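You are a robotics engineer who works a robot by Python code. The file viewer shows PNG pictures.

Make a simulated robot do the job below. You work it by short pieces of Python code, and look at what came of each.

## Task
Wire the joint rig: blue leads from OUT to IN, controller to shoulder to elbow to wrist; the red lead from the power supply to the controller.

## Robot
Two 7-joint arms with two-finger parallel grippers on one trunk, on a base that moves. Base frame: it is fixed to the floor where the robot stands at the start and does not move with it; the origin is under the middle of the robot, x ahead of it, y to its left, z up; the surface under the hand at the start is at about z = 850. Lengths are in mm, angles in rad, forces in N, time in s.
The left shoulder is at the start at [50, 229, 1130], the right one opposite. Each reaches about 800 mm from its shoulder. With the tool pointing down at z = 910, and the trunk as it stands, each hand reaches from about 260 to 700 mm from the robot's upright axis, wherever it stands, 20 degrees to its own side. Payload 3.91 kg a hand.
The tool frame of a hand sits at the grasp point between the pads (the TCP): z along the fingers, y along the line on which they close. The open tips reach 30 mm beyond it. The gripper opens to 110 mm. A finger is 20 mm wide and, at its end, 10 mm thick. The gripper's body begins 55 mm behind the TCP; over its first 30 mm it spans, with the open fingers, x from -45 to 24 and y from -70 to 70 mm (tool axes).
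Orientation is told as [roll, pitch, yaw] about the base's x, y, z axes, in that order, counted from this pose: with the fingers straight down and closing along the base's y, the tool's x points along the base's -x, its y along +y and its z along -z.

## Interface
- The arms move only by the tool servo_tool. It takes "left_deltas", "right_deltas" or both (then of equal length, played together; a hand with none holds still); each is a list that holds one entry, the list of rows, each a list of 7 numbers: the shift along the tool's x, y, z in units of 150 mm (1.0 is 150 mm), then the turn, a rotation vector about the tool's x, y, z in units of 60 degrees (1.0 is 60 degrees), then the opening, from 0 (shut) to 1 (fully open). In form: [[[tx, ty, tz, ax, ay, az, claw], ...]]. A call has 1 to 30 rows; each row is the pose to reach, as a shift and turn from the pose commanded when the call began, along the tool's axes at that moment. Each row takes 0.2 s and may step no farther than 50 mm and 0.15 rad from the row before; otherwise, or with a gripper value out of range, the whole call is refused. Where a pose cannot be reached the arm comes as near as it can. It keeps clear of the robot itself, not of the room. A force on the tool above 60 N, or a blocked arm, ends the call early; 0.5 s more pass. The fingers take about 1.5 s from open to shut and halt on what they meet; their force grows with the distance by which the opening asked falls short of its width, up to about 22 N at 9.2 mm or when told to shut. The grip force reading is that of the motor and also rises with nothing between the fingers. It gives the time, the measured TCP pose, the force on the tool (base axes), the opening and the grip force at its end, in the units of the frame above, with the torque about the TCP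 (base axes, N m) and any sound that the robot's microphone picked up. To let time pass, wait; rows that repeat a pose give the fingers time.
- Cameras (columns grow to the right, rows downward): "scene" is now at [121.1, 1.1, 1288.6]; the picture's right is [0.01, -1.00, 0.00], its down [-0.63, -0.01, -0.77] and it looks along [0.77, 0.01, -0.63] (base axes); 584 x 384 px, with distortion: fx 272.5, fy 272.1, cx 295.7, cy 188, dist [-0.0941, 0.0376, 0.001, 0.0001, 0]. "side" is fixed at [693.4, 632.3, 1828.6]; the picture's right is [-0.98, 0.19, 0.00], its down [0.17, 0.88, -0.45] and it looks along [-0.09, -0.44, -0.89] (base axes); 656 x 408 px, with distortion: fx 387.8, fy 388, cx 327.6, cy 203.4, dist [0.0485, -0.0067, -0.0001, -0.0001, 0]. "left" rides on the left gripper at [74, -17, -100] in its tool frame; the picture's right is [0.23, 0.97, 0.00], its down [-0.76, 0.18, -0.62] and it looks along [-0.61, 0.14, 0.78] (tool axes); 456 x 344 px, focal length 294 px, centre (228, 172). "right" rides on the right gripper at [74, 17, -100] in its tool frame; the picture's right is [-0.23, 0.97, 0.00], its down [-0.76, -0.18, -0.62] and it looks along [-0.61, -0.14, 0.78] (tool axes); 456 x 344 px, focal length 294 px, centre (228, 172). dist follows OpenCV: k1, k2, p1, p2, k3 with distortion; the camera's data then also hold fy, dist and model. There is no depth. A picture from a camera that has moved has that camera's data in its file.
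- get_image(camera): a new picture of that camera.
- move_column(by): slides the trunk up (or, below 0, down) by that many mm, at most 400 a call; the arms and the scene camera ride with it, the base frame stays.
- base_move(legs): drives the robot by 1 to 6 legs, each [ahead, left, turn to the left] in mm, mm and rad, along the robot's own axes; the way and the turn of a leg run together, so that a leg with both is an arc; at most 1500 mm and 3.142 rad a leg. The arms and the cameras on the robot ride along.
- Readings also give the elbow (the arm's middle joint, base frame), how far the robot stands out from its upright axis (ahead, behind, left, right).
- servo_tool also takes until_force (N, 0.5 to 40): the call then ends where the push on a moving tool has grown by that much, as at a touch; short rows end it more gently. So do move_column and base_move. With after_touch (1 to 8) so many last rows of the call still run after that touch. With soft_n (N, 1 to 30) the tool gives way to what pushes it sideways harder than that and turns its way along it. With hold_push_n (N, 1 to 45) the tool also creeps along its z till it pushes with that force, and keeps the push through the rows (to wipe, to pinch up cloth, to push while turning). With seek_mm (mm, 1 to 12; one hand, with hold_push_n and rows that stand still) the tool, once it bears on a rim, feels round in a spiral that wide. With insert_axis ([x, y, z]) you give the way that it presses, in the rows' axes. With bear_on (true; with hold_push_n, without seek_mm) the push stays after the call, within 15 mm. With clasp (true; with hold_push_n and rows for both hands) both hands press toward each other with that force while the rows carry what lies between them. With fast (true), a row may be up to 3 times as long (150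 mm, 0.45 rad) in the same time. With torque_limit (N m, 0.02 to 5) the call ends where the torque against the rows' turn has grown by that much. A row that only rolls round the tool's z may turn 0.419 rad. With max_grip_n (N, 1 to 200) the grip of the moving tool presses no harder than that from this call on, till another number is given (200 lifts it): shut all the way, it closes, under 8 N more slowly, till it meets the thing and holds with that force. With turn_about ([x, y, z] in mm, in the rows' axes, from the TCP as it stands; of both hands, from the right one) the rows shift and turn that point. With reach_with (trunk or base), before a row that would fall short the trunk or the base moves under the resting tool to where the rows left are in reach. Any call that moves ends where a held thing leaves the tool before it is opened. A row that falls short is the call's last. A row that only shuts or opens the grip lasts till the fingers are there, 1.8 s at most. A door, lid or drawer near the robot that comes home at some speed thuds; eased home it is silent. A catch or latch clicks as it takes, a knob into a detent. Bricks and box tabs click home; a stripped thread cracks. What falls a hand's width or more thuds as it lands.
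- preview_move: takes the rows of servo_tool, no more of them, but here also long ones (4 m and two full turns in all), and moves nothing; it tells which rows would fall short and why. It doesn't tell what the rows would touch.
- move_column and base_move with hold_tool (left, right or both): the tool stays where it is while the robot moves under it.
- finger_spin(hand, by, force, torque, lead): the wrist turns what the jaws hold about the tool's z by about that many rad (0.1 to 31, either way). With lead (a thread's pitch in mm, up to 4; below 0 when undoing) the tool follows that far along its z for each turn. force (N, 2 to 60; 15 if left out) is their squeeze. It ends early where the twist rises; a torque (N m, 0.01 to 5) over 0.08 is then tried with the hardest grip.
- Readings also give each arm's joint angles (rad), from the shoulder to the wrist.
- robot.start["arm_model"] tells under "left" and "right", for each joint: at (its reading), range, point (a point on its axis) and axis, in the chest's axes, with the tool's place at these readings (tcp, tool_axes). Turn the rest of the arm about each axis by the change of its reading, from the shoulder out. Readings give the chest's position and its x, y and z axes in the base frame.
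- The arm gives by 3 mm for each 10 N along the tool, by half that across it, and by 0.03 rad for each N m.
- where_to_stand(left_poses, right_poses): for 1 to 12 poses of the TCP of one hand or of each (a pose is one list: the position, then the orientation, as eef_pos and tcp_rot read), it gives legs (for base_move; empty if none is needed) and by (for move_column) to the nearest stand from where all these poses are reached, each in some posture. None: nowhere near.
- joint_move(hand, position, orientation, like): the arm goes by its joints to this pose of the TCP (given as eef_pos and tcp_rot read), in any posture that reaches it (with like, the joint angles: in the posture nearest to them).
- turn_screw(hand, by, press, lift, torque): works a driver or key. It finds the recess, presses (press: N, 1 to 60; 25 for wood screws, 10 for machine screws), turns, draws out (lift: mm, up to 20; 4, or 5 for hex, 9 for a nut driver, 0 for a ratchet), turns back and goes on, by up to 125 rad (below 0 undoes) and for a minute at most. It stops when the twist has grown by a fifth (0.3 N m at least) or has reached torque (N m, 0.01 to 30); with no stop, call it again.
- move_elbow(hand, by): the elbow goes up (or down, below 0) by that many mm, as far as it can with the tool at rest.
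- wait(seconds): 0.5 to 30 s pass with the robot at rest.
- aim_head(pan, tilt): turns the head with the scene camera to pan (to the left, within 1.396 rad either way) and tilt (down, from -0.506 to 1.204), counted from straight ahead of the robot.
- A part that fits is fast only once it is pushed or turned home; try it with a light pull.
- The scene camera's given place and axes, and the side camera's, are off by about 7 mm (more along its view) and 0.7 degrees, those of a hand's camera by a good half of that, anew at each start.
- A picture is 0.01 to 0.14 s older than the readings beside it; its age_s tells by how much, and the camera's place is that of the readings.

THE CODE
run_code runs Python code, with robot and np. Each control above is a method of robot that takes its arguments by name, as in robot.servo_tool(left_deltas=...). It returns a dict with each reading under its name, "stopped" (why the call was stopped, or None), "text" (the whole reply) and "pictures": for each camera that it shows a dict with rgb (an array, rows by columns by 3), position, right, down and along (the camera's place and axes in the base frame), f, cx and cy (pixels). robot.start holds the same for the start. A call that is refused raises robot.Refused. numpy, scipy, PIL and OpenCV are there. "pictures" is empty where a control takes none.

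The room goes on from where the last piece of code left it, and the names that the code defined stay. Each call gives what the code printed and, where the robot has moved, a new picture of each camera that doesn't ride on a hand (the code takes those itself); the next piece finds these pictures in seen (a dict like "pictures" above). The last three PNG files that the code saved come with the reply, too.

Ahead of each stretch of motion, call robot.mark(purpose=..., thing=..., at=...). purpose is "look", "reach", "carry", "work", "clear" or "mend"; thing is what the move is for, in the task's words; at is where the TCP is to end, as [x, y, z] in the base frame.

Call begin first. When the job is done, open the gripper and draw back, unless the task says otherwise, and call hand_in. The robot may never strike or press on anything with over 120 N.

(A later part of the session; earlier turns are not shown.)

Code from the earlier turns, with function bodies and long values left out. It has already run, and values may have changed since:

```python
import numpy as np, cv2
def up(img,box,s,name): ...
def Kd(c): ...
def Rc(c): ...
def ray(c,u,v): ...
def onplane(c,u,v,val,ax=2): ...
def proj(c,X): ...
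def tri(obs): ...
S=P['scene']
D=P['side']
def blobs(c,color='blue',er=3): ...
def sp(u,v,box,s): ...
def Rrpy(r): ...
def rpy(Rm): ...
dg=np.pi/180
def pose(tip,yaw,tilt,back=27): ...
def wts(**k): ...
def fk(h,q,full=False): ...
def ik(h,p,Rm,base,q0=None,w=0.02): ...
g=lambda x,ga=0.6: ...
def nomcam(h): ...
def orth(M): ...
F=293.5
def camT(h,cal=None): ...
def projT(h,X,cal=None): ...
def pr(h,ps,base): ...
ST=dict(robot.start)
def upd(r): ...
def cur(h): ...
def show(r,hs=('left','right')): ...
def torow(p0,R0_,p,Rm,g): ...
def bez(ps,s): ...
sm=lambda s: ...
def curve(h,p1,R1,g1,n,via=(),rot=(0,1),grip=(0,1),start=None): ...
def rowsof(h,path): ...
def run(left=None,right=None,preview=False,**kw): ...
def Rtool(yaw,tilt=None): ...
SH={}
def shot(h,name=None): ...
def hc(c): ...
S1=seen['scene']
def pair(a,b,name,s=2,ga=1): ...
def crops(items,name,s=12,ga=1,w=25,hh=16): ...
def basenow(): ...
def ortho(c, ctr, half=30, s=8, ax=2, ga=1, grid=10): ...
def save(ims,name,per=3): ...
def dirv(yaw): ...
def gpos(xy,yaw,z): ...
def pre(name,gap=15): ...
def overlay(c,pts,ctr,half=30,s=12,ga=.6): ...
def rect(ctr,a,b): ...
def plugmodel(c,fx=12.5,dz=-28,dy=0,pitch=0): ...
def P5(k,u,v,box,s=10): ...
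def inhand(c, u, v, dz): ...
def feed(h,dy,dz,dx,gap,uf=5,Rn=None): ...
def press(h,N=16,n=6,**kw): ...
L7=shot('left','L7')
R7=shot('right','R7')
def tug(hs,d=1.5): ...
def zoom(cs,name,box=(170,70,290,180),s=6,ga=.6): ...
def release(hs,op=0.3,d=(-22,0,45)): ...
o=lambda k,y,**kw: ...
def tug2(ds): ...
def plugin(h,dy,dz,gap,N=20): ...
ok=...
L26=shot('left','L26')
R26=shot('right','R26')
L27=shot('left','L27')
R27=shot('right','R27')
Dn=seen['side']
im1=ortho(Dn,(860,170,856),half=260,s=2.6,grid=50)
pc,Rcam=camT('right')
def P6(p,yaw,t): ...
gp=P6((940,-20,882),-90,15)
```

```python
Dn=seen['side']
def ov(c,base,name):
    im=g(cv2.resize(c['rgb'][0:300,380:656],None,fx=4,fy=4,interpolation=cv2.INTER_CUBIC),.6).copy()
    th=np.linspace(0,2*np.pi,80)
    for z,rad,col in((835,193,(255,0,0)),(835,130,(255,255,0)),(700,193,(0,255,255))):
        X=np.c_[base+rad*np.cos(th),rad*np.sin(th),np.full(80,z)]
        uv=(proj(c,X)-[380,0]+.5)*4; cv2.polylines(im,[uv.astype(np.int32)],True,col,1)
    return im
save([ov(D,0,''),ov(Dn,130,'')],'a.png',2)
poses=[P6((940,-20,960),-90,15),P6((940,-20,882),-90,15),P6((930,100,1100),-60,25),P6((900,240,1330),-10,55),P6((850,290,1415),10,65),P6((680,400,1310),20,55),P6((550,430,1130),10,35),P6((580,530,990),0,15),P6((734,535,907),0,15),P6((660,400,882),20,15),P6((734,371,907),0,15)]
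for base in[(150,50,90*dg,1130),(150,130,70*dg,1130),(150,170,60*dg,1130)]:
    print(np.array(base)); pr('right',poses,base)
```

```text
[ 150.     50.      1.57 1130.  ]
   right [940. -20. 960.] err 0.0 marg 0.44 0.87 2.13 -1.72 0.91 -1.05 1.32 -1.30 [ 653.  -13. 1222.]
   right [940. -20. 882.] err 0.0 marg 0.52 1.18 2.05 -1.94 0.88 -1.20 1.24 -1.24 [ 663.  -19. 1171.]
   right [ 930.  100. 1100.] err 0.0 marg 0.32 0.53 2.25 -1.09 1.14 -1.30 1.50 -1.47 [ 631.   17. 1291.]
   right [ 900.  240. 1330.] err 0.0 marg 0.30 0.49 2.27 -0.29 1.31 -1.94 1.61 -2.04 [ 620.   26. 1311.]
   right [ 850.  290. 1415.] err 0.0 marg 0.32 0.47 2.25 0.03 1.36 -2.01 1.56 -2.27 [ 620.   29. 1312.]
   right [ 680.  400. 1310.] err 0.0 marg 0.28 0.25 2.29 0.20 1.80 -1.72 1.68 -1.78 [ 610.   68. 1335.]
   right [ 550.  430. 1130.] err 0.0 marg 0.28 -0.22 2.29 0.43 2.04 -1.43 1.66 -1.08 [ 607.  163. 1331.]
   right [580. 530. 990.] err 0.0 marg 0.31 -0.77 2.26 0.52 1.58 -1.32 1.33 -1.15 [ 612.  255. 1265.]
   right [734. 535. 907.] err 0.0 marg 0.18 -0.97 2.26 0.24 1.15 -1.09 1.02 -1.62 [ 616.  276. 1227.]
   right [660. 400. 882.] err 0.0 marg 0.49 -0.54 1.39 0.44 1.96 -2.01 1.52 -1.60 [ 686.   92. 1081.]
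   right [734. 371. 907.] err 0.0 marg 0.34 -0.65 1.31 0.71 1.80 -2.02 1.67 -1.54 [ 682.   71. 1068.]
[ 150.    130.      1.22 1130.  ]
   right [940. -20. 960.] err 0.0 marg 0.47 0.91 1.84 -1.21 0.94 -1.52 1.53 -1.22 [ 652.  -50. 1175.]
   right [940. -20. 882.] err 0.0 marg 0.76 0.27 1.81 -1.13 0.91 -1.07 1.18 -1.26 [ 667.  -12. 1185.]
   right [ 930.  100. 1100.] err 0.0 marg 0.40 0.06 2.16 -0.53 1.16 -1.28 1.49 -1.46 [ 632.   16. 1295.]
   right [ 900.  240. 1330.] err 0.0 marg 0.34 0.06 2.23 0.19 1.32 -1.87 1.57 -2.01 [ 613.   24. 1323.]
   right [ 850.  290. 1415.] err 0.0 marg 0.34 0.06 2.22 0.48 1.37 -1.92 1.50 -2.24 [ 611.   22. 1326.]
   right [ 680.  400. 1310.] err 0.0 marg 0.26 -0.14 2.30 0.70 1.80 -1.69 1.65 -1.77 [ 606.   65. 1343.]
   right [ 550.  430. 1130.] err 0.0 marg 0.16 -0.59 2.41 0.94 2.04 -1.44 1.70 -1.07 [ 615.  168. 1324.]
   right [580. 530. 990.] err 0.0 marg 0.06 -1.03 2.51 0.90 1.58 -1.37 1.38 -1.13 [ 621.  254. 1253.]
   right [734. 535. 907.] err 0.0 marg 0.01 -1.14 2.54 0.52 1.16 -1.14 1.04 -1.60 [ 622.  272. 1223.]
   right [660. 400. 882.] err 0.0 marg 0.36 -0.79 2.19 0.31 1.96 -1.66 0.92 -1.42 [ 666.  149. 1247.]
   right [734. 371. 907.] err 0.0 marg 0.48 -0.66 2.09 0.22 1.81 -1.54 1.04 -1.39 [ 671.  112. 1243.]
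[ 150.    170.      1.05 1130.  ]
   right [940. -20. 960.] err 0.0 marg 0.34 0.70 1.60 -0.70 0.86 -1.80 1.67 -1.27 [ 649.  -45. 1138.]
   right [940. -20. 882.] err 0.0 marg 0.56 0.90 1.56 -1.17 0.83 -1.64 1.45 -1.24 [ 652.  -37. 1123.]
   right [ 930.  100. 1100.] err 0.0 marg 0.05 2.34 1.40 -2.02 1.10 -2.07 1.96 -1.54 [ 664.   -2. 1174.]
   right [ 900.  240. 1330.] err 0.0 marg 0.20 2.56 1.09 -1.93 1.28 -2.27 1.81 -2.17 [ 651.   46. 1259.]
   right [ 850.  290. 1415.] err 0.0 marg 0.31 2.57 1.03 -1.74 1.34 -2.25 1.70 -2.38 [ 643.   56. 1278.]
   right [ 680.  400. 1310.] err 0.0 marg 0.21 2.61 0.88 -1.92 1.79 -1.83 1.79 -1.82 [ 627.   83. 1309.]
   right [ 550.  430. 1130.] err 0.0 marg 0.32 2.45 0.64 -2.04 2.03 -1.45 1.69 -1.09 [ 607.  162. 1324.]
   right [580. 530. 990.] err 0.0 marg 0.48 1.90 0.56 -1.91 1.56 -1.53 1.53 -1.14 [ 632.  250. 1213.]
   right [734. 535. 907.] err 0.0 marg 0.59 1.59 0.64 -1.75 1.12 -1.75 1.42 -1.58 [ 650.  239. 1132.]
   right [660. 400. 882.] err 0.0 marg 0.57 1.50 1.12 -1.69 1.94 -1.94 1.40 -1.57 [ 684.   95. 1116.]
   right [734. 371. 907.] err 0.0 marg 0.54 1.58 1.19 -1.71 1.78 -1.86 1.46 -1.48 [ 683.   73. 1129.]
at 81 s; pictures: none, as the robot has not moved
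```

View /workdir/runs/start0/a.png

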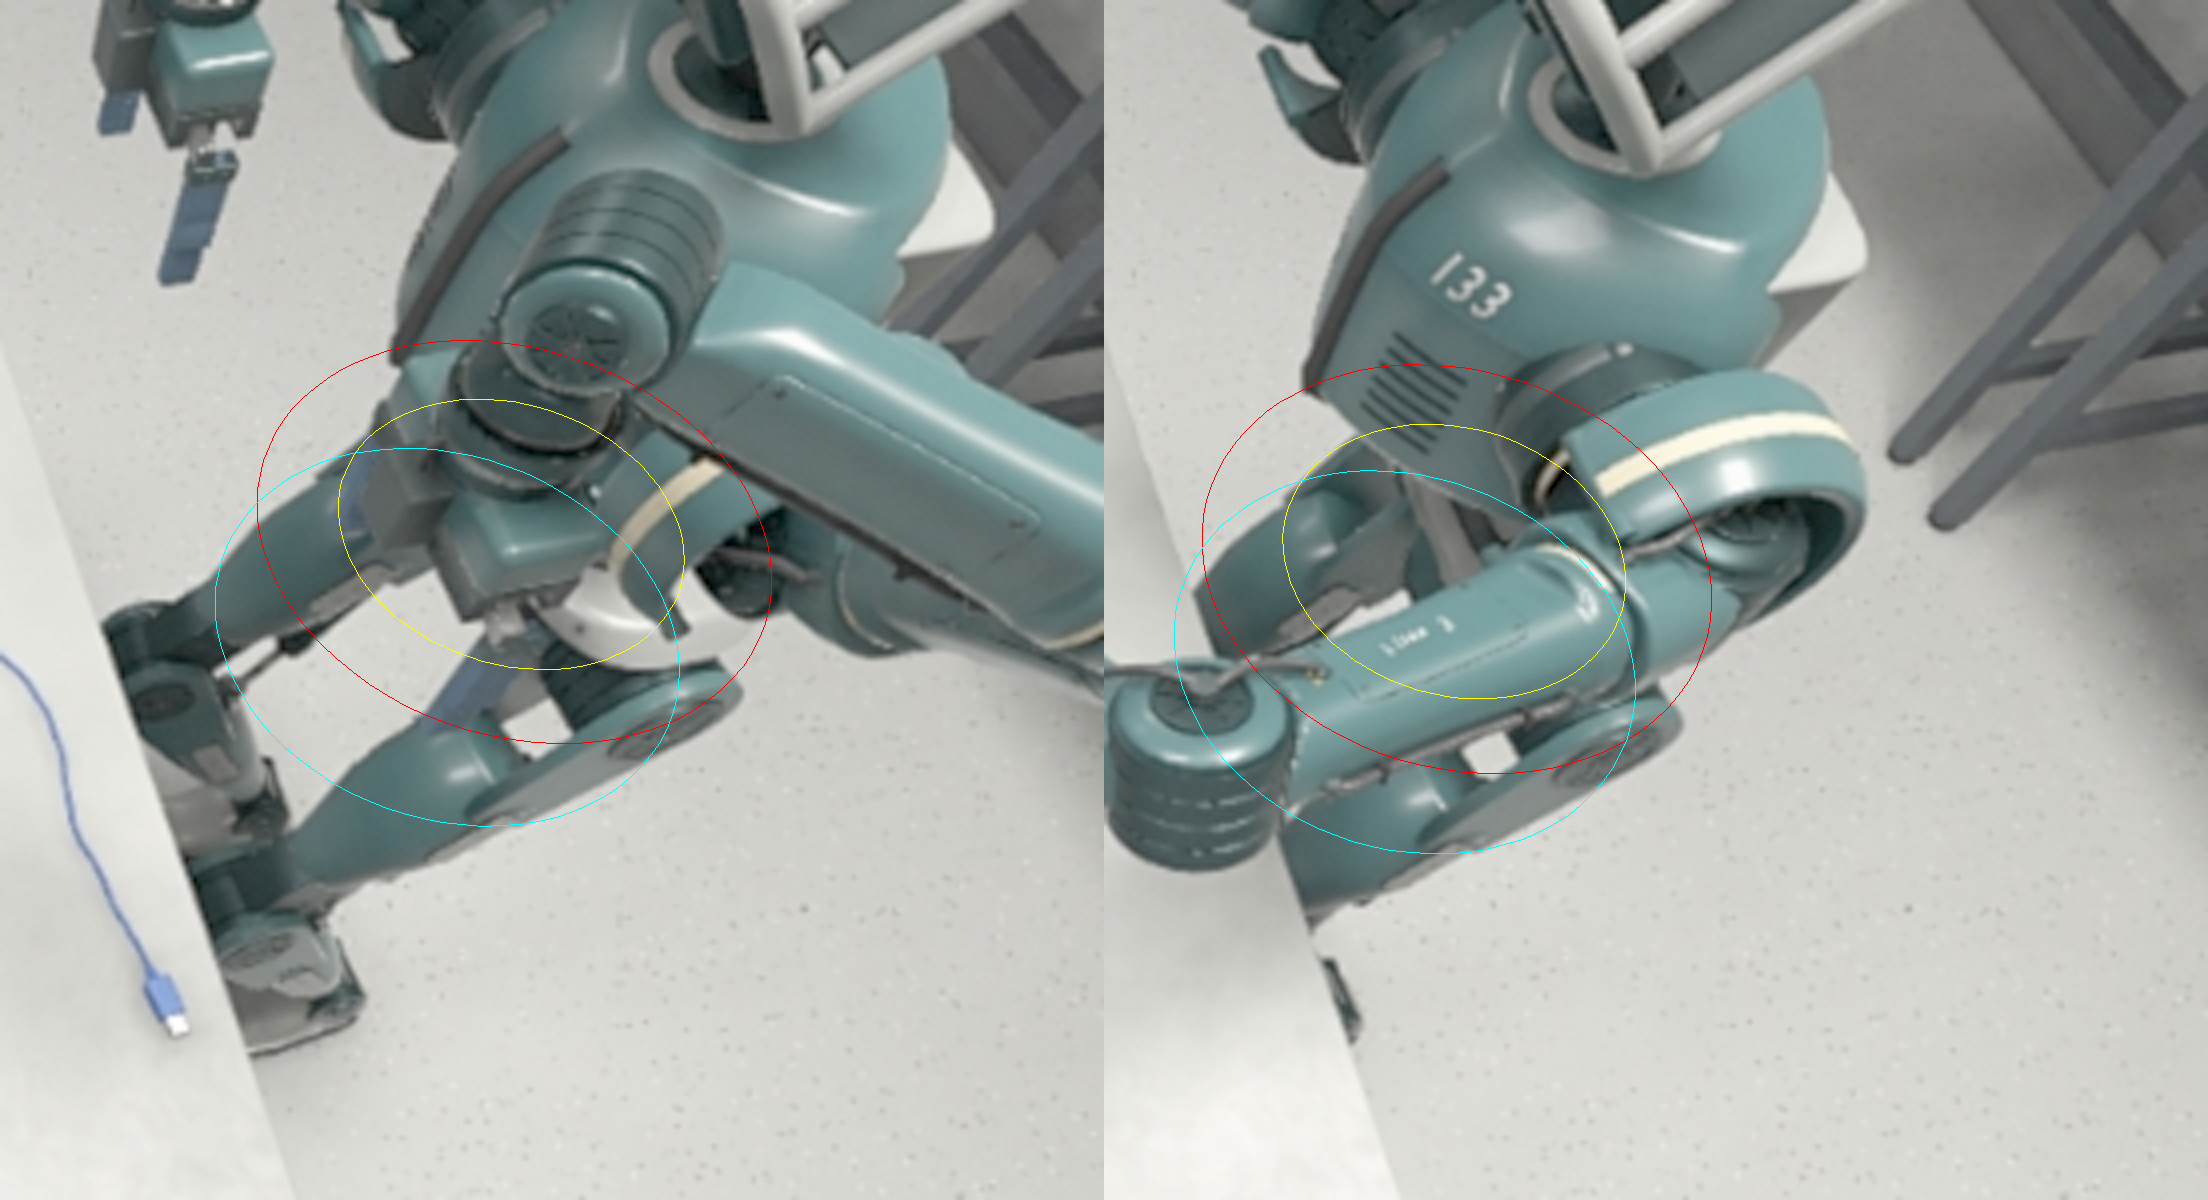

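```python
for base in[(162,180,50*dg,1130)]:
    print(np.array(base)); pr('right',[P6((880,220,1080),-35,15)]+poses,base)
r=release(['left','right'])
if r['stopped'] is None:
    L28=shot('left','L28');R28=shot('right','R28'); pair(L28,R28,'a.png',ga=.7)
    tl=np.array([470,265,1080.]); tr=np.array([630,-520,1080.])
    pl=curve('left',tl,Rtool(0,15),0.3,17,via=[[640,90,1060]])
    pr_=curve('right',tr,Rtool(-85,15),0.3,17,via=[[660,-260,1070]],rot=(.05,1))
    r=run(left=pl,right=pr_,preview=True)
    if 'every row' in r['text']:
        robot.mark(purpose='reach',thing='red lead',at=[float(x) for x in tr])
        run(left=pl,right=pr_)
```

```text
[ 162.    180.      0.87 1130.  ]
   right [ 880.  220. 1080.] err 0.0 marg 0.27 2.14 1.07 -2.00 1.24 -1.61 1.73 -1.58 [ 663.   10. 1212.]
   right [940. -20. 960.] err 0.0 marg 0.34 1.76 1.36 -1.79 0.85 -1.77 1.66 -1.22 [ 652.  -58. 1142.]
   right [940. -20. 882.] err 0.0 marg 0.52 1.42 1.34 -1.63 0.82 -1.70 1.49 -1.20 [ 655.  -52. 1115.]
   right [ 930.  100. 1100.] err 0.0 marg 0.17 2.21 1.14 -2.08 1.05 -1.83 1.84 -1.47 [ 658.  -12. 1210.]
   right [ 900.  240. 1330.] err 0.0 marg 0.31 2.46 0.88 -1.95 1.20 -2.11 1.70 -2.09 [ 633.   32. 1289.]
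   right [ 850.  290. 1415.] err 0.0 marg 0.42 2.50 0.84 -1.76 1.27 -2.11 1.59 -2.30 [ 624.   35. 1304.]
   right [ 680.  400. 1310.] err 0.0 marg 0.33 2.52 0.69 -1.86 1.70 -1.78 1.68 -1.80 [ 606.   68. 1331.]
   right [ 550.  430. 1130.] err 0.0 marg 0.40 2.40 0.44 -1.97 1.93 -1.43 1.61 -1.13 [ 587.  152. 1337.]
   right [580. 530. 990.] err 0.0 marg 0.51 1.88 0.31 -1.89 1.42 -1.49 1.50 -1.20 [ 613.  244. 1216.]
   right [734. 535. 907.] err 0.0 marg 0.60 1.58 0.35 -1.74 0.94 -1.73 1.41 -1.65 [ 629.  242. 1128.]
   right [660. 400. 882.] err 0.0 marg 0.63 1.54 0.86 -1.74 1.84 -1.91 1.38 -1.58 [ 679.   95. 1121.]
   right [734. 371. 907.] err 0.0 marg 0.57 1.62 0.93 -1.76 1.68 -1.82 1.44 -1.48 [ 680.   74. 1136.]
t 82.6 stopped: None
  left [712.6, 80.8, 954.4] [ -0.34 -23.78  -0.23] F [-0.3, -0.3, 0.0] T [-0.02, -0.01, 0.01] w 33.0 gf 0.1 q [1.77, 0.38, -1.878, 1.477, -1.745, 1.164, -1.983]
  right [711.2, -226.3, 953.0] [  0.   -24.81   0.23] F [0.4, -0.1, -0.5] T [0.01, -0.02, -0.01] w 32.8 gf 0.0 q [1.817, 0.75, -1.944, 1.614, -1.749, 1.08, -2.21]
  base [129.2, 1.8, 0.002] [131.0, 0.0, 1132.9]
  > left joints allow a turn about the tool's z of: [1.047, -5.061]
  > right joints allow a turn about the tool's z of: [5.236, -0.698]
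every row is in reach
t 86.4 stopped: None
  left [469.8, 262.8, 1080.0] [ -0.11 -15.3   -0.06] F [-0.2, 0.2, -0.4] T [0.01, 0.03, 0.01] w 33.0 gf 0.0 q [2.18, 1.262, -1.696, 2.347, -1.356, 1.642, -2.058]
  right [627.1, -517.7, 1080.2] [  0.29 -15.01 -85.43] F [-0.6, 0.3, -0.2] T [-0.03, 0.02, 0.02] w 32.8 gf 0.0 q [2.112, 1.061, -1.972, 1.236, -1.621, 1.731, -1.555]
  base [129.2, 1.8, 0.002] [131.0, 0.1, 1133.2]
  > left joints allow a turn about the tool's z of: [0.873, -5.061]
  > right joints allow a turn about the tool's z of: [4.538, -1.396]
at 86 s; pictures: scene, side, a.png
```

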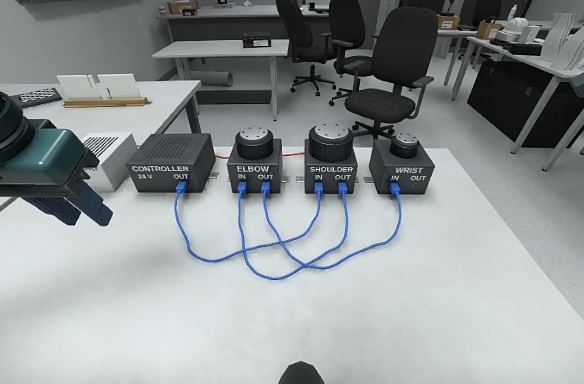

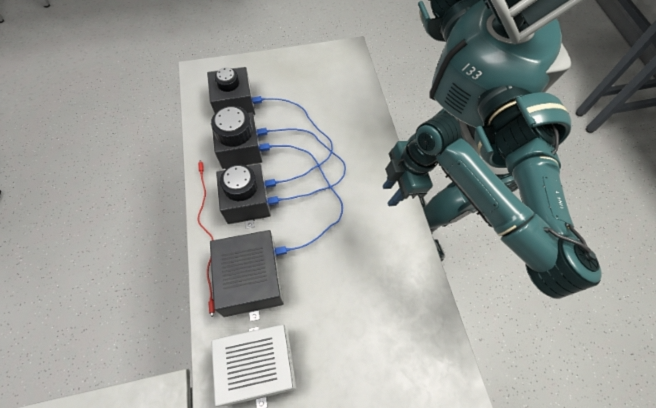

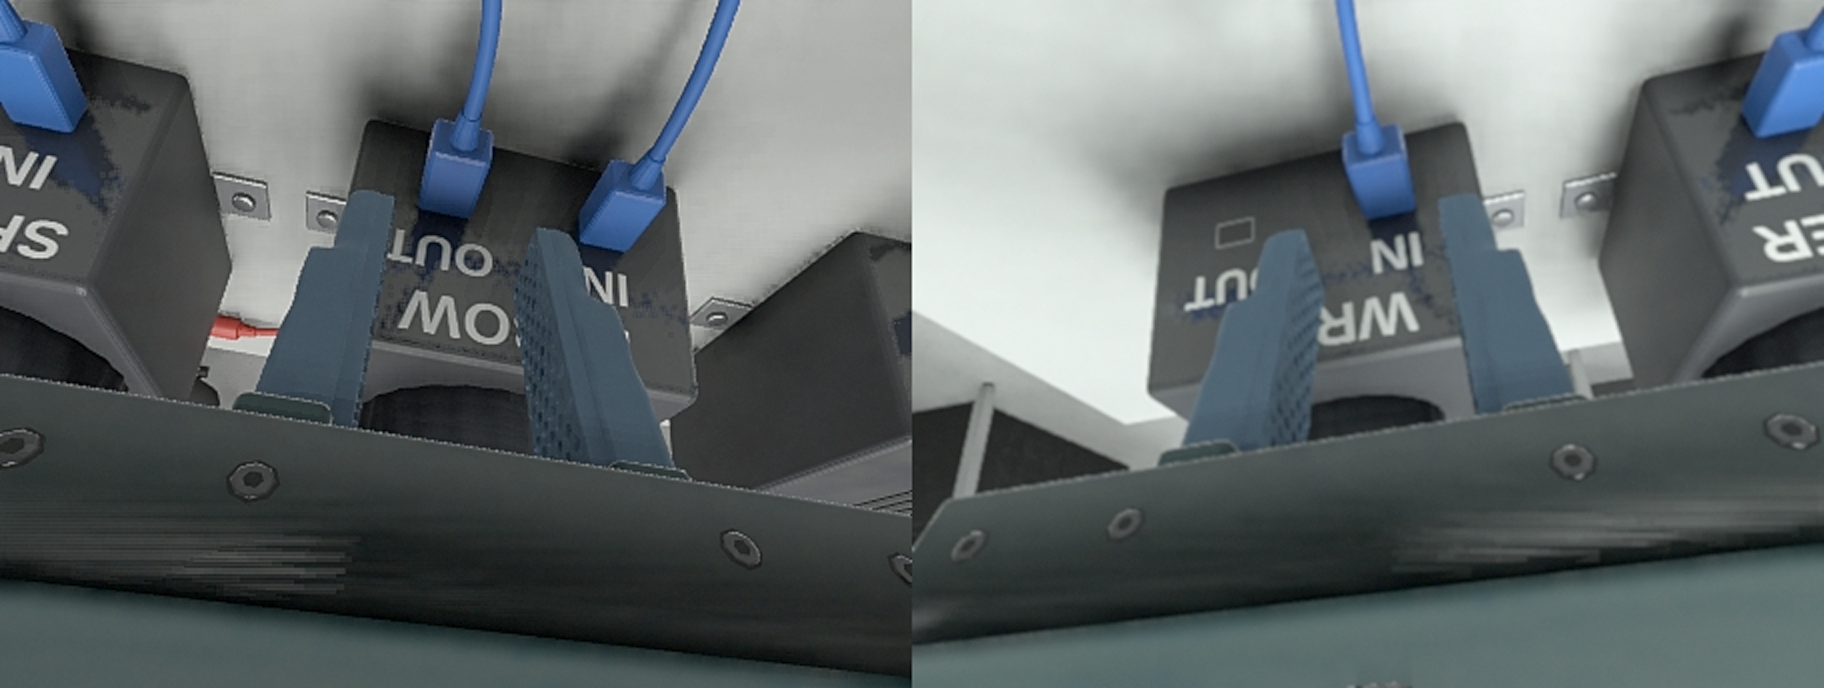

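```python
th=50*dg; V=np.array([[np.sin(th)/th,-(1-np.cos(th))/th],[(1-np.cos(th))/th,np.sin(th)/th]])
leg=np.linalg.solve(V,[31,180]); print(leg)
robot.mark(purpose='reach',thing='red lead',at=[878,228,1080])
r=upd(robot.base_move(legs=[[float(leg[0]),float(leg[1]),th]])); show(r)
print(r['right_elbow'],r['stands out'])
R29=shot('right','R29'); L29=shot('left','L29'); pair(L29,R29,'a.png',ga=.8)
```

```text
[107.55 154.9 ]
t 92.6 stopped: stopped in leg 1: the robot was blocked (the scanner: something stands in the base's way); the commanded pose is now the measured one
  left [334.5, 498.1, 1079.8] [  0.06 -15.13  29.45] F [-0.9, -0.6, 0.4] T [-0.03, -0.01, 0.0] w 33.0 gf 0.0 q [2.18, 1.258, -1.695, 2.346, -1.354, 1.642, -2.054]
  right [857.0, -101.5, 1080.4] [  0.4  -15.01 -55.69] F [-1.2, -0.2, 0.4] T [-0.03, 0.0, -0.02] w 32.8 gf 0.0 q [2.114, 1.063, -1.974, 1.239, -1.621, 1.731, -1.555]
  base [170.3, 106.1, 0.515] [168.3, 103.0, 1134.1]
  > stops so far: 1
  > stopped in leg 1: the robot was blocked (the scanner: something stands in the base's way); the commanded pose is now the measured one
[580.3, -226.4, 1214.1] [554.0, 295.0, 579.0, 555.0]
at 93 s; pictures: scene, side, a.png
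```

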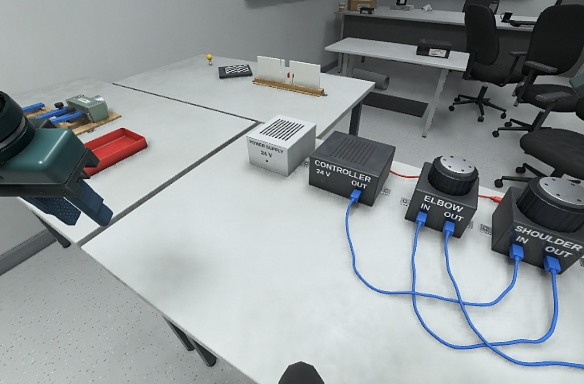

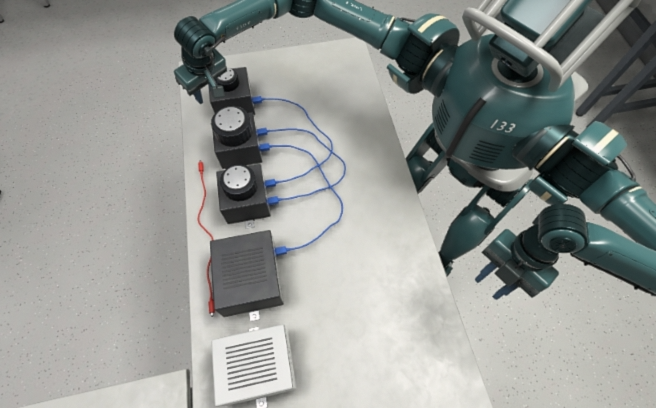

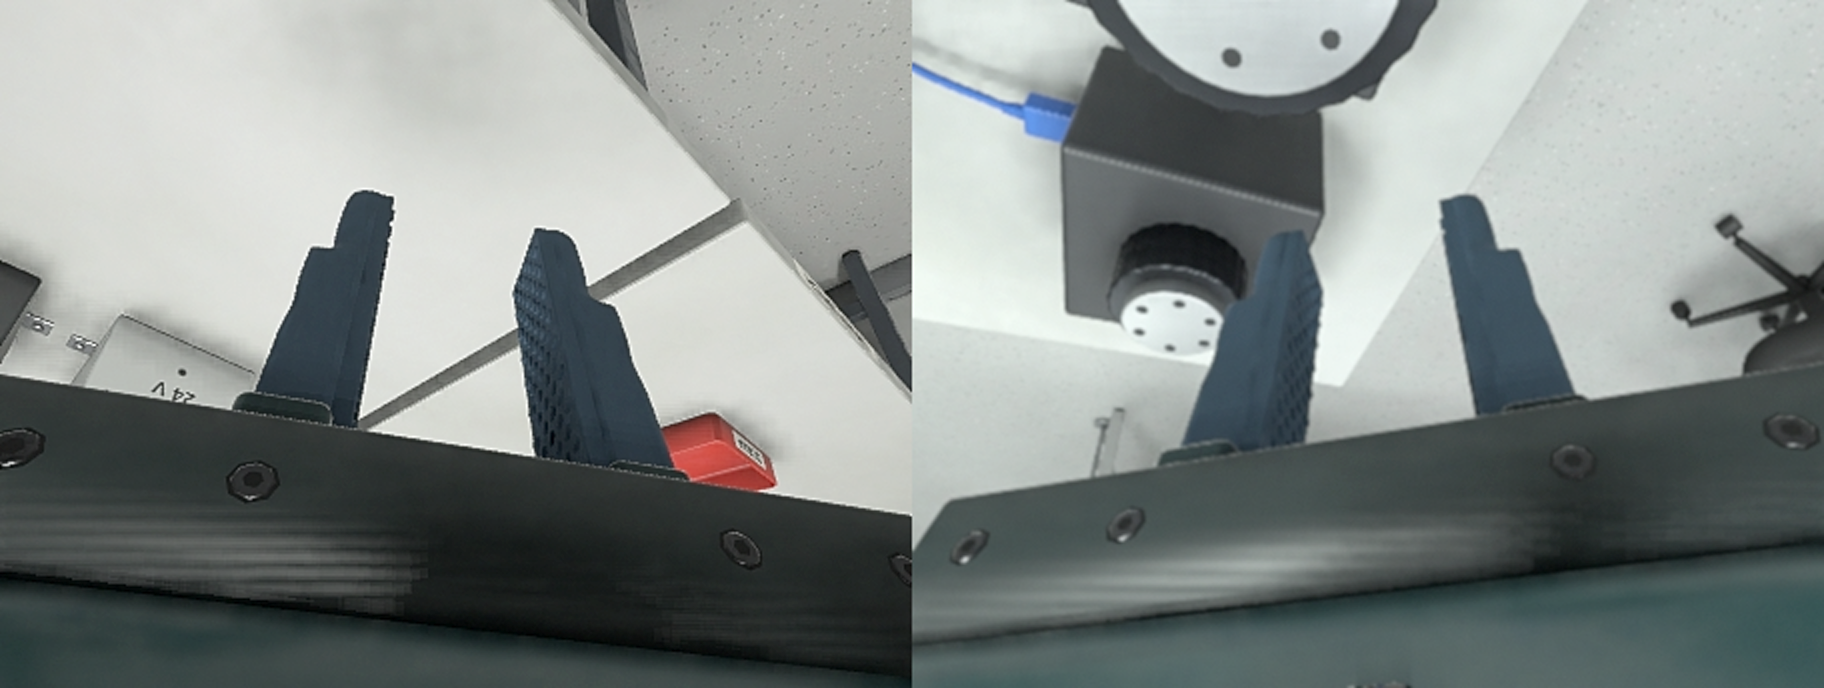

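```python
print(r['text'])
def standof(w):
    x,y,h=ST['robot x, y, heading']; c=basenow(); x,y,h=c[:3]
    for a_,l_,t_ in w['legs']:
        x+=a_*np.cos(h)-l_*np.sin(h); y+=a_*np.sin(h)+l_*np.cos(h); h+=t_
    return np.round([x,y,h/dg],1),w['by']
for ps in([P6((940,-20,882),-90,15)],[P6((940,-20,882),-90,15),P6((734,535,907),0,15)],[P6((930,-20,882),-90,15),P6((734,535,907),0,15)],[P6((950,-20,882),-90,15)],[P6((960,-20,882),-90,15)],[P6((970,-20,882),-90,15)],[P6((985,-20,882),-90,15)],[P6((940,100,882),-90,15)],[P6((950,200,882),-90,15)],[P6((960,300,882),-90,15)],[P6((960,-200,882),-90,15)],[P6((975,100,882),-90,15)]):
    w=wts(right_poses=ps); print(np.round(ps[0][:3]),len(ps),w.get('legs'),standof(w) if w.get('legs') is not None else None)
```

```text
time: 92.6
left_eef_pos: [334.5, 498.1, 1079.8]
left_tcp_rot: [0.001, -0.264, 0.514]
left_wrist_force: [-0.9, -0.6, 0.4]
left_ft_torque: [-0.03, -0.01, 0.0]
left_grip_width: 33.0
left_grip_force: 0.0
left_joint angles: [2.18, 1.258, -1.695, 2.346, -1.354, 1.642, -2.054]
left_elbow: [35.7, 624.3, 1198.6]
right_eef_pos: [857.0, -101.5, 1080.4]
right_tcp_rot: [0.007, -0.262, -0.972]
right_wrist_force: [-1.2, -0.2, 0.4]
right_ft_torque: [-0.03, 0.0, -0.02]
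right_grip_width: 32.8
right_grip_force: 0.0
right_joint angles: [2.114, 1.063, -1.974, 1.239, -1.621, 1.731, -1.555]
right_elbow: [580.3, -226.4, 1214.1]
trunk travel left (down, up): [-354.0, 149.0]
robot x, y, heading: [170.3, 106.1, 0.515]
stands out: [554.0, 295.0, 579.0, 555.0]
chest position: [168.3, 103.0, 1134.1]
chest axes: [[0.8698, 0.4935, 0.0], [-0.4935, 0.8698, 0.0], [0.0, 0.0, 1.0]]
head pan, tilt: [0.012, 0.686]
stops so far: 1
stopped in leg 1: the robot was blocked (the scanner: something stands in the base's way); the commanded pose is now the measured one
[940. -20. 882.] 1 [[975.0, -525.0, 0.0], [0.0, 0.0, -0.262]] (array([1275.4,  127.5,   14.6]), 0.0)
[940. -20. 882.] 2 [[0.0, 0.0, 1.047]] (array([168.3, 103. ,  89.6]), -200.0)
[930. -20. 882.] 2 [[0.0, 0.0, 1.047]] (array([168.3, 103. ,  89.6]), -200.0)
[950. -20. 882.] 1 [[975.0, -525.0, 0.0]] (array([1275.4,  127.5,   29.6]), 0.0)
[960. -20. 882.] 1 [[975.0, -525.0, 0.0]] (array([1275.4,  127.5,   29.6]), 0.0)
[970. -20. 882.] 1 [[975.0, -525.0, 0.0]] (array([1275.4,  127.5,   29.6]), 0.0)
[985. -20. 882.] 1 [[975.0, -525.0, 0.0]] (array([1275.4,  127.5,   29.6]), 0.0)
[940. 100. 882.] 1 [[0.0, 0.0, 1.047]] (array([168.3, 103. ,  89.6]), -200.0)
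[950. 200. 882.] 1 [[0.0, 0.0, 1.047]] (array([168.3, 103. ,  89.6]), -200.0)
[960. 300. 882.] 1 [[150.0, 225.0, 0.0], [0.0, 0.0, 1.047]] (array([187.7, 372.7,  89.6]), -200.0)
[ 960. -200.  882.] 1 [[975.0, -525.0, 0.0]] (array([1275.4,  127.5,   29.6]), 0.0)
[975. 100. 882.] 1 [[975.0, -525.0, 0.0], [0.0, 0.0, -0.262]] (array([1275.4,  127.5,   14.6]), 0.0)
at 93 s; pictures: scene, side
```

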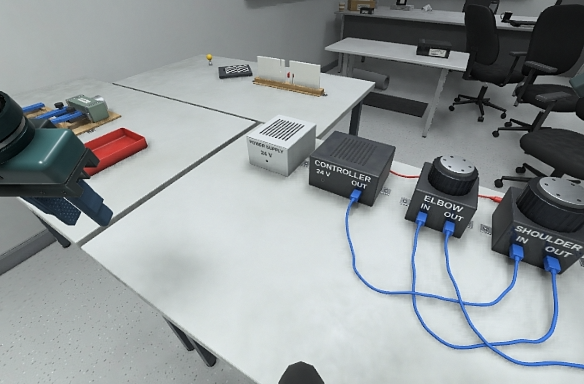

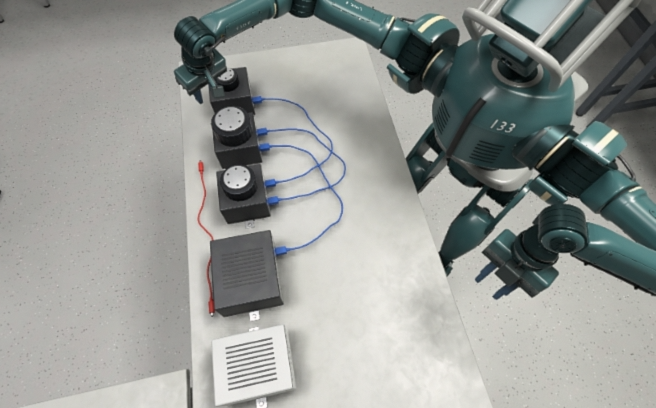

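```python
h0=basenow()[2]; R2_=np.array([[np.cos(h0),np.sin(h0)],[-np.sin(h0),np.cos(h0)]])
l1=R2_@np.array([-24,15.]); th=55*dg-h0
V=np.array([[np.sin(th)/th,-(1-np.cos(th))/th],[(1-np.cos(th))/th,np.sin(th)/th]])
l2=np.linalg.solve(V,R2_@np.array([0,32.]))
robot.mark(purpose='mend',thing='stand for the red lead',at=[855,260,1080])
r=upd(robot.base_move(legs=[[float(l1[0]),float(l1[1]),0.0],[float(l2[0]),float(l2[1]),float(th)]])); show(r)
print(r['right_elbow'],r['stands out'],np.array(basenow()))
R30=shot('right','R30'); L30=shot('left','L30'); pair(L30,R30,'a.png',ga=.8)
```

```text
t 95.1 stopped: None
  left [125.2, 577.8, 1079.3] [  0.06 -15.13  54.66] F [-0.2, 0.6, 0.0] T [-0.03, -0.01, 0.03] w 33.0 gf 0.0 q [2.18, 1.258, -1.695, 2.346, -1.354, 1.642, -2.054]
  right [854.9, 258.2, 1081.9] [  0.4  -15.18 -30.48] F [-0.4, 0.0, 0.4] T [0.0, 0.01, 0.03] w 32.8 gf 0.1 q [2.112, 1.063, -1.974, 1.239, -1.621, 1.731, -1.555]
  base [145.0, 143.4, 0.964] [144.5, 149.0, 1133.0]
  > stops so far: 1
[658.2, 28.3, 1212.9] [554.0, 295.0, 579.0, 555.0] [ 144.5   149.      0.96 1133.  ]
at 95 s; pictures: scene, side, a.png
```

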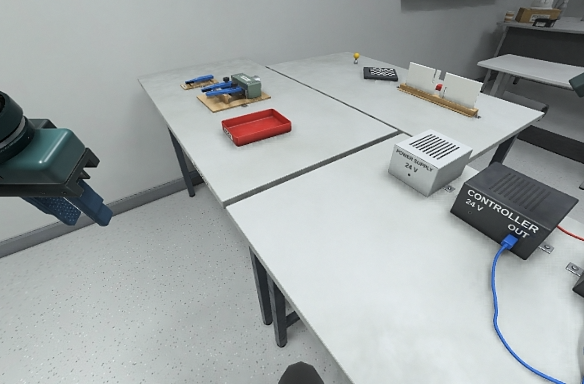

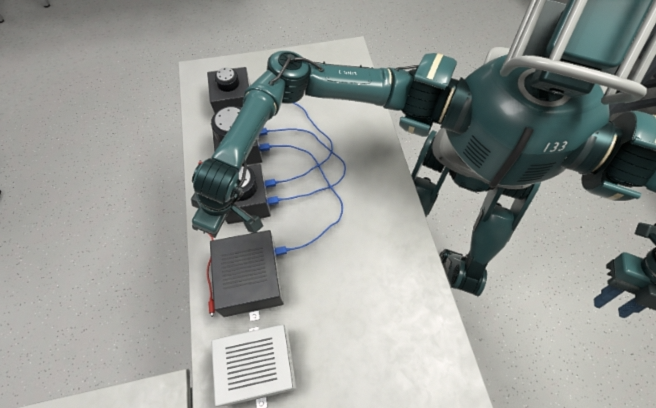

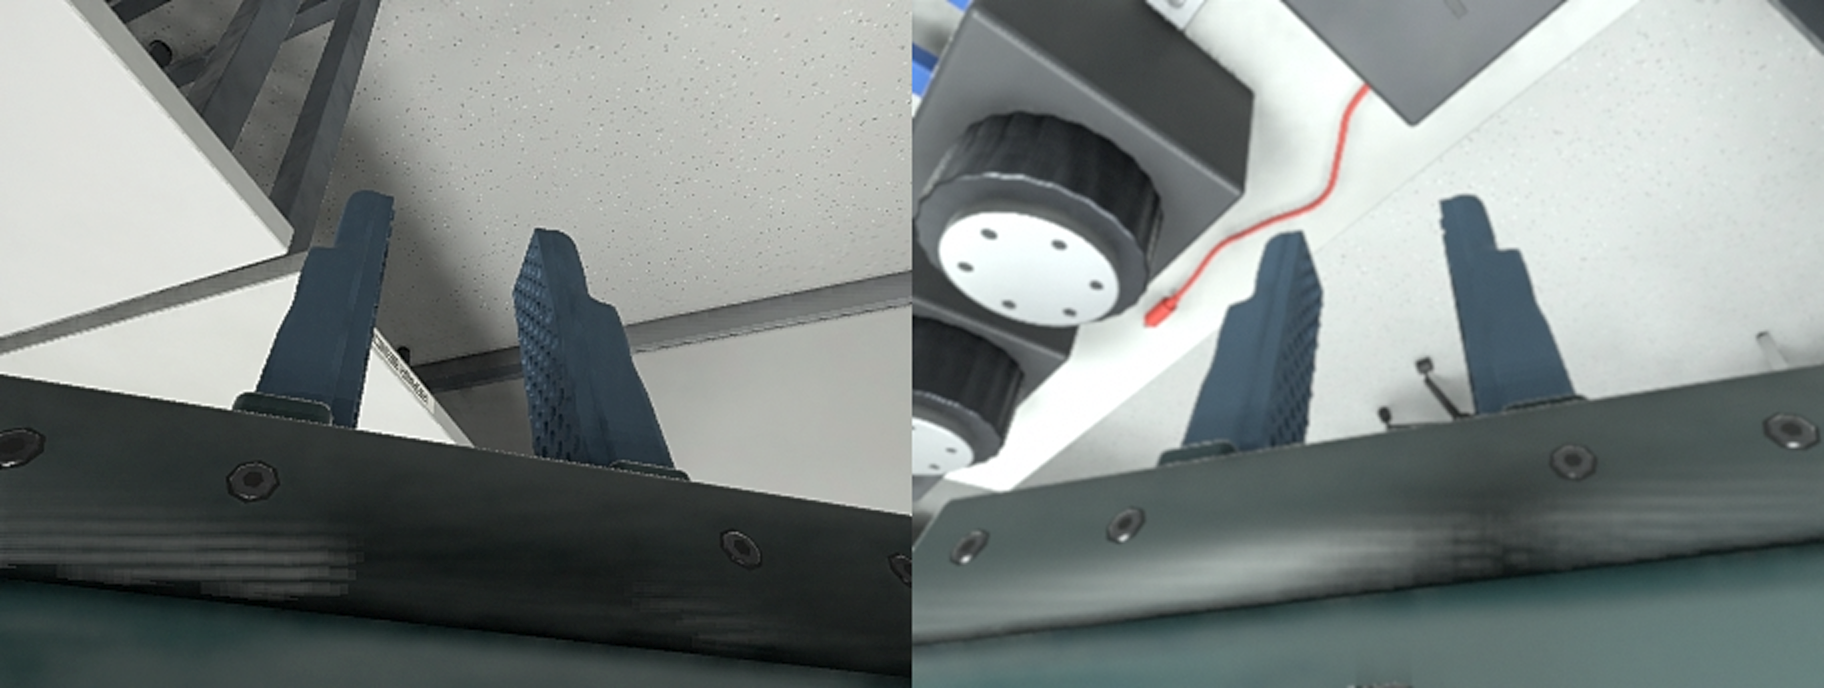

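```python
c=hc(R30)
print('red plug',onplane(c,124,155,856.3), tri([(c,124,155),(hc(SH['L28']),112,163)]))
print('back corners',onplane(c,166,96,938),onplane(c,170.5,47,850),onplane(c,250,62,938),onplane(c,78,178,938))
save([ortho(c,(938,-30,856.3),half=40,s=7),ortho(hc(SH['L28']),(938,-30,856.3),half=40,s=7)],'a.png',2)
TILT=15
g1=np.array([938,0,965.]); g2=np.array([938,-19,882.])
path=curve('right',g1,Rtool(-90),0.27,13,via=[[935,120,1070]],rot=(0,.85))+[(g2+[0,0,24],Rtool(-90),.27),(g2,Rtool(-90),.27)]
r=run(right=path,preview=True)
path2=path+[(np.array(p[:3]),Rrpy(p[3:]),0) for p in poses[2:]]
r=run(right=path2,preview=True)
pr('right',poses,basenow())
```

```text
red plug [938.93 -26.52 856.3 ] (array([938.15, -24.73, 856.52]), [np.float64(1.0428038000320203), np.float64(1.0428038000319564)])
back corners [878.58 166.46 938.  ] [880.25 163.99 850.  ] [907.53 244.35 938.  ] [878.27  -9.87 938.  ]
every row is in reach
every row is in reach
   right [940. -20. 960.] err 0.0 marg 0.35 1.74 1.38 -1.76 0.77 -1.78 1.66 -1.24 [ 651.  -53. 1142.]
   right [940. -20. 882.] err 0.0 marg 0.53 1.38 1.35 -1.60 0.73 -1.68 1.48 -1.22 [ 653.  -45. 1116.]
   right [ 930.  100. 1100.] err 0.0 marg 0.17 2.20 1.17 -2.07 0.97 -1.87 1.84 -1.49 [ 655.   -7. 1207.]
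   right [ 900.  240. 1330.] err 0.0 marg 0.31 2.45 0.91 -1.96 1.14 -2.16 1.69 -2.11 [ 630.   36. 1286.]
   right [ 850.  290. 1415.] err 0.0 marg 0.42 2.50 0.87 -1.78 1.21 -2.16 1.58 -2.32 [ 620.   37. 1303.]
   right [ 680.  400. 1310.] err 0.0 marg 0.32 2.51 0.73 -1.89 1.66 -1.83 1.68 -1.82 [ 603.   69. 1326.]
   right [ 550.  430. 1130.] err 0.0 marg 0.38 2.37 0.49 -2.01 1.87 -1.47 1.63 -1.16 [ 584.  149. 1329.]
   right [580. 530. 990.] err 0.0 marg 0.50 1.85 0.36 -1.89 1.34 -1.51 1.51 -1.25 [ 600.  240. 1209.]
   right [734. 535. 907.] err 0.0 marg 0.60 1.55 0.37 -1.72 0.79 -1.73 1.40 -1.73 [ 607.  247. 1125.]
   right [660. 400. 882.] err 0.0 marg 0.63 1.52 0.91 -1.72 1.77 -1.90 1.37 -1.61 [ 669.   93. 1120.]
   right [734. 371. 907.] err 0.0 marg 0.58 1.60 0.97 -1.74 1.60 -1.82 1.43 -1.51 [ 671.   74. 1135.]
at 95 s; pictures: scene, side, a.png
```

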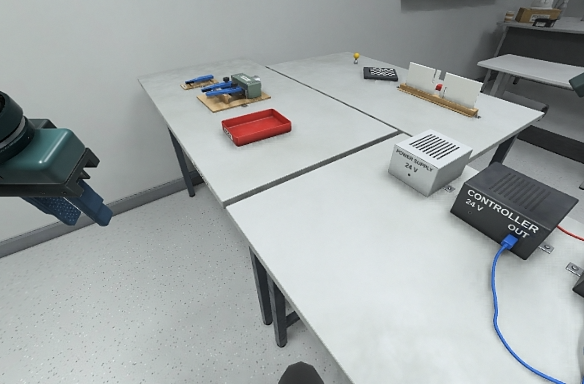

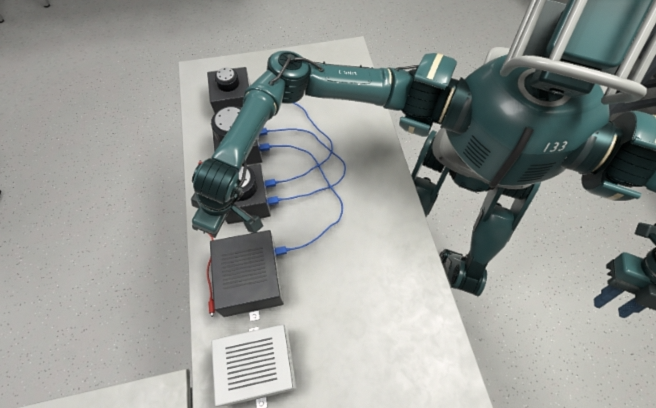

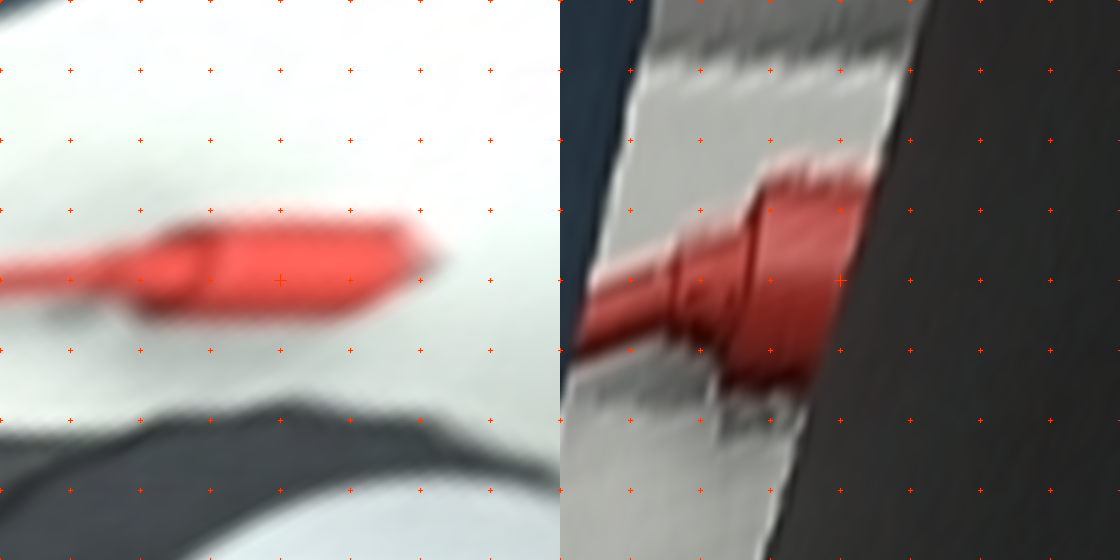

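```python
LEAD='red lead'
g2=np.array([939.5,-19,912.])
path=curve('right',g2,Rtool(-90),0.27,17,via=[[935,120,1085],[940,-10,1010]],rot=(0,.7))
r=run(right=path,preview=True)
if 'every row' in r['text']:
    robot.mark(purpose='reach',thing='plug of the red lead',at=[float(x) for x in g2])
    r=run(right=path); print(r['right_elbow'])
    R31=shot('right','R31'); up(g(R31['rgb'],.7),(0,0,456,260),3,'a.png')
    save([ortho(hc(R31),(939.5,-28,856.3),half=40,s=10,ga=.8)],'b.png',1)
```

```text
every row is in reach
t 98.9 stopped: None
  right [938.0, -18.8, 910.9] [ -0.17 -14.78 -89.9 ] F [-0.2, 0.6, -0.9] T [0.0, 0.02, 0.05] w 29.9 gf 0.0 q [1.754, 1.368, -2.032, 0.773, -1.585, 1.494, -1.21]
  base [145.0, 143.5, 0.964] [144.5, 148.9, 1133.0]
  > right joints allow a turn about the tool's z of: [4.189, -1.745]
  > stops so far: 1
[651.9, -48.4, 1137.0]
at 99 s; pictures: scene, side, a.png, b.png
```

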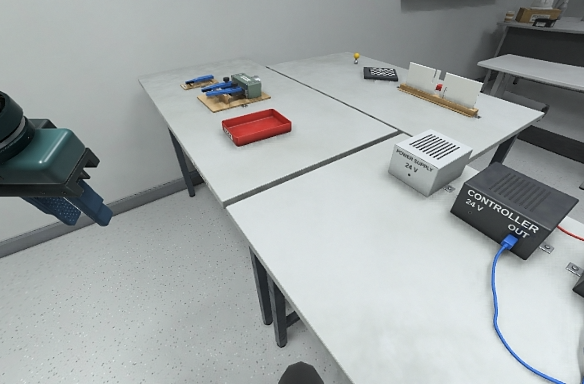

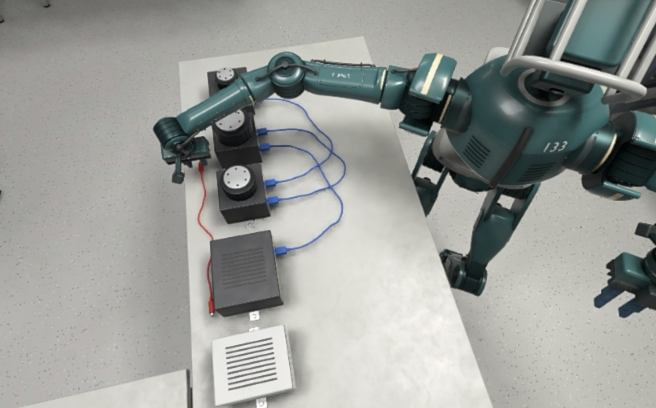

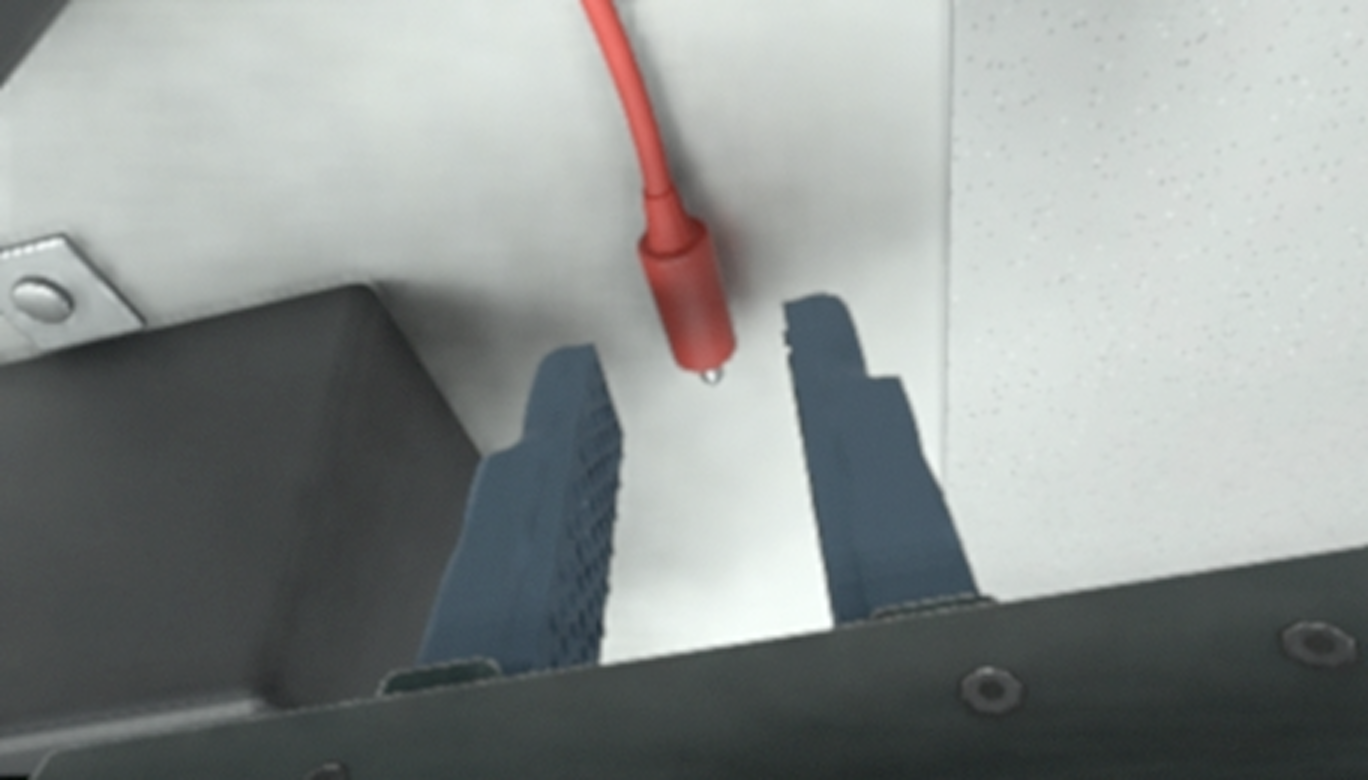

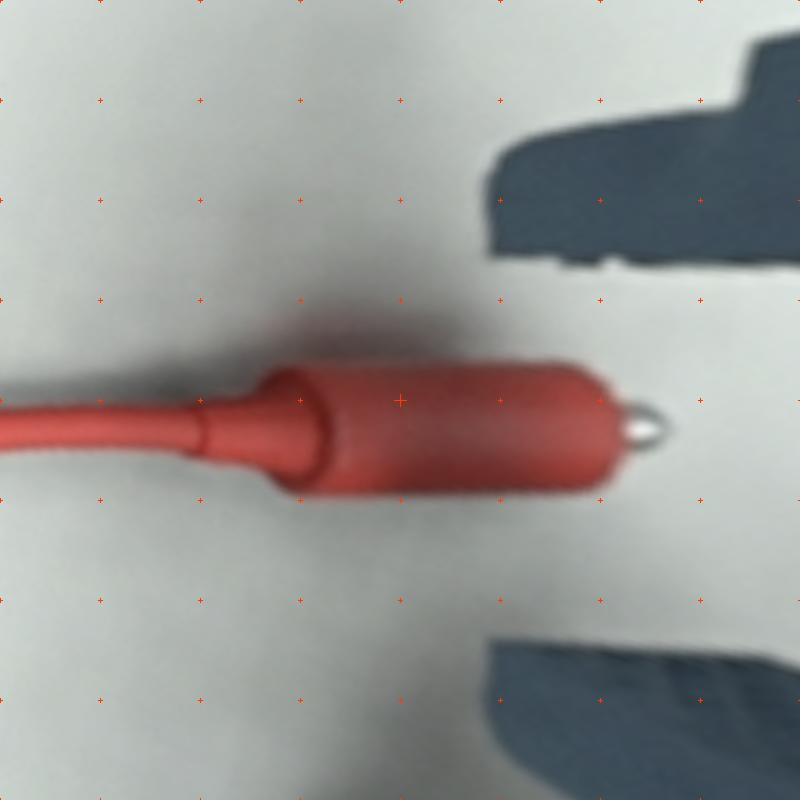

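```python
gr=np.array([936.8,-22.0,882.0])
robot.mark(purpose='reach',thing='plug of the red lead',at=[float(x) for x in gr])
run(right=curve('right',gr,Rtool(-90),0.2,5)+[(gr,Rtool(-90),0)])
R32=shot('right','R32'); zoom([R31,R32],'a.png',box=(185,60,285,170),s=7)
save([ortho(hc(R32),(939.5,-28,856.3),half=40,s=10,ga=.8)],'b.png',1)
```

```text
t 100.6 stopped: None
  right [938.4, -22.2, 882.6] [  0.11 -15.07 -90.07] F [-0.1, 0.0, -0.1] T [0.01, 0.0, 0.0] w 12.3 gf 21.7 q [1.662, 1.356, -2.04, 0.754, -1.527, 1.414, -1.208]
  base [145.0, 143.5, 0.964] [144.5, 149.0, 1133.0]
  > right joints allow a turn about the tool's z of: [4.189, -1.745]
  > stops so far: 1
at 101 s; pictures: scene, side, a.png, b.png
```

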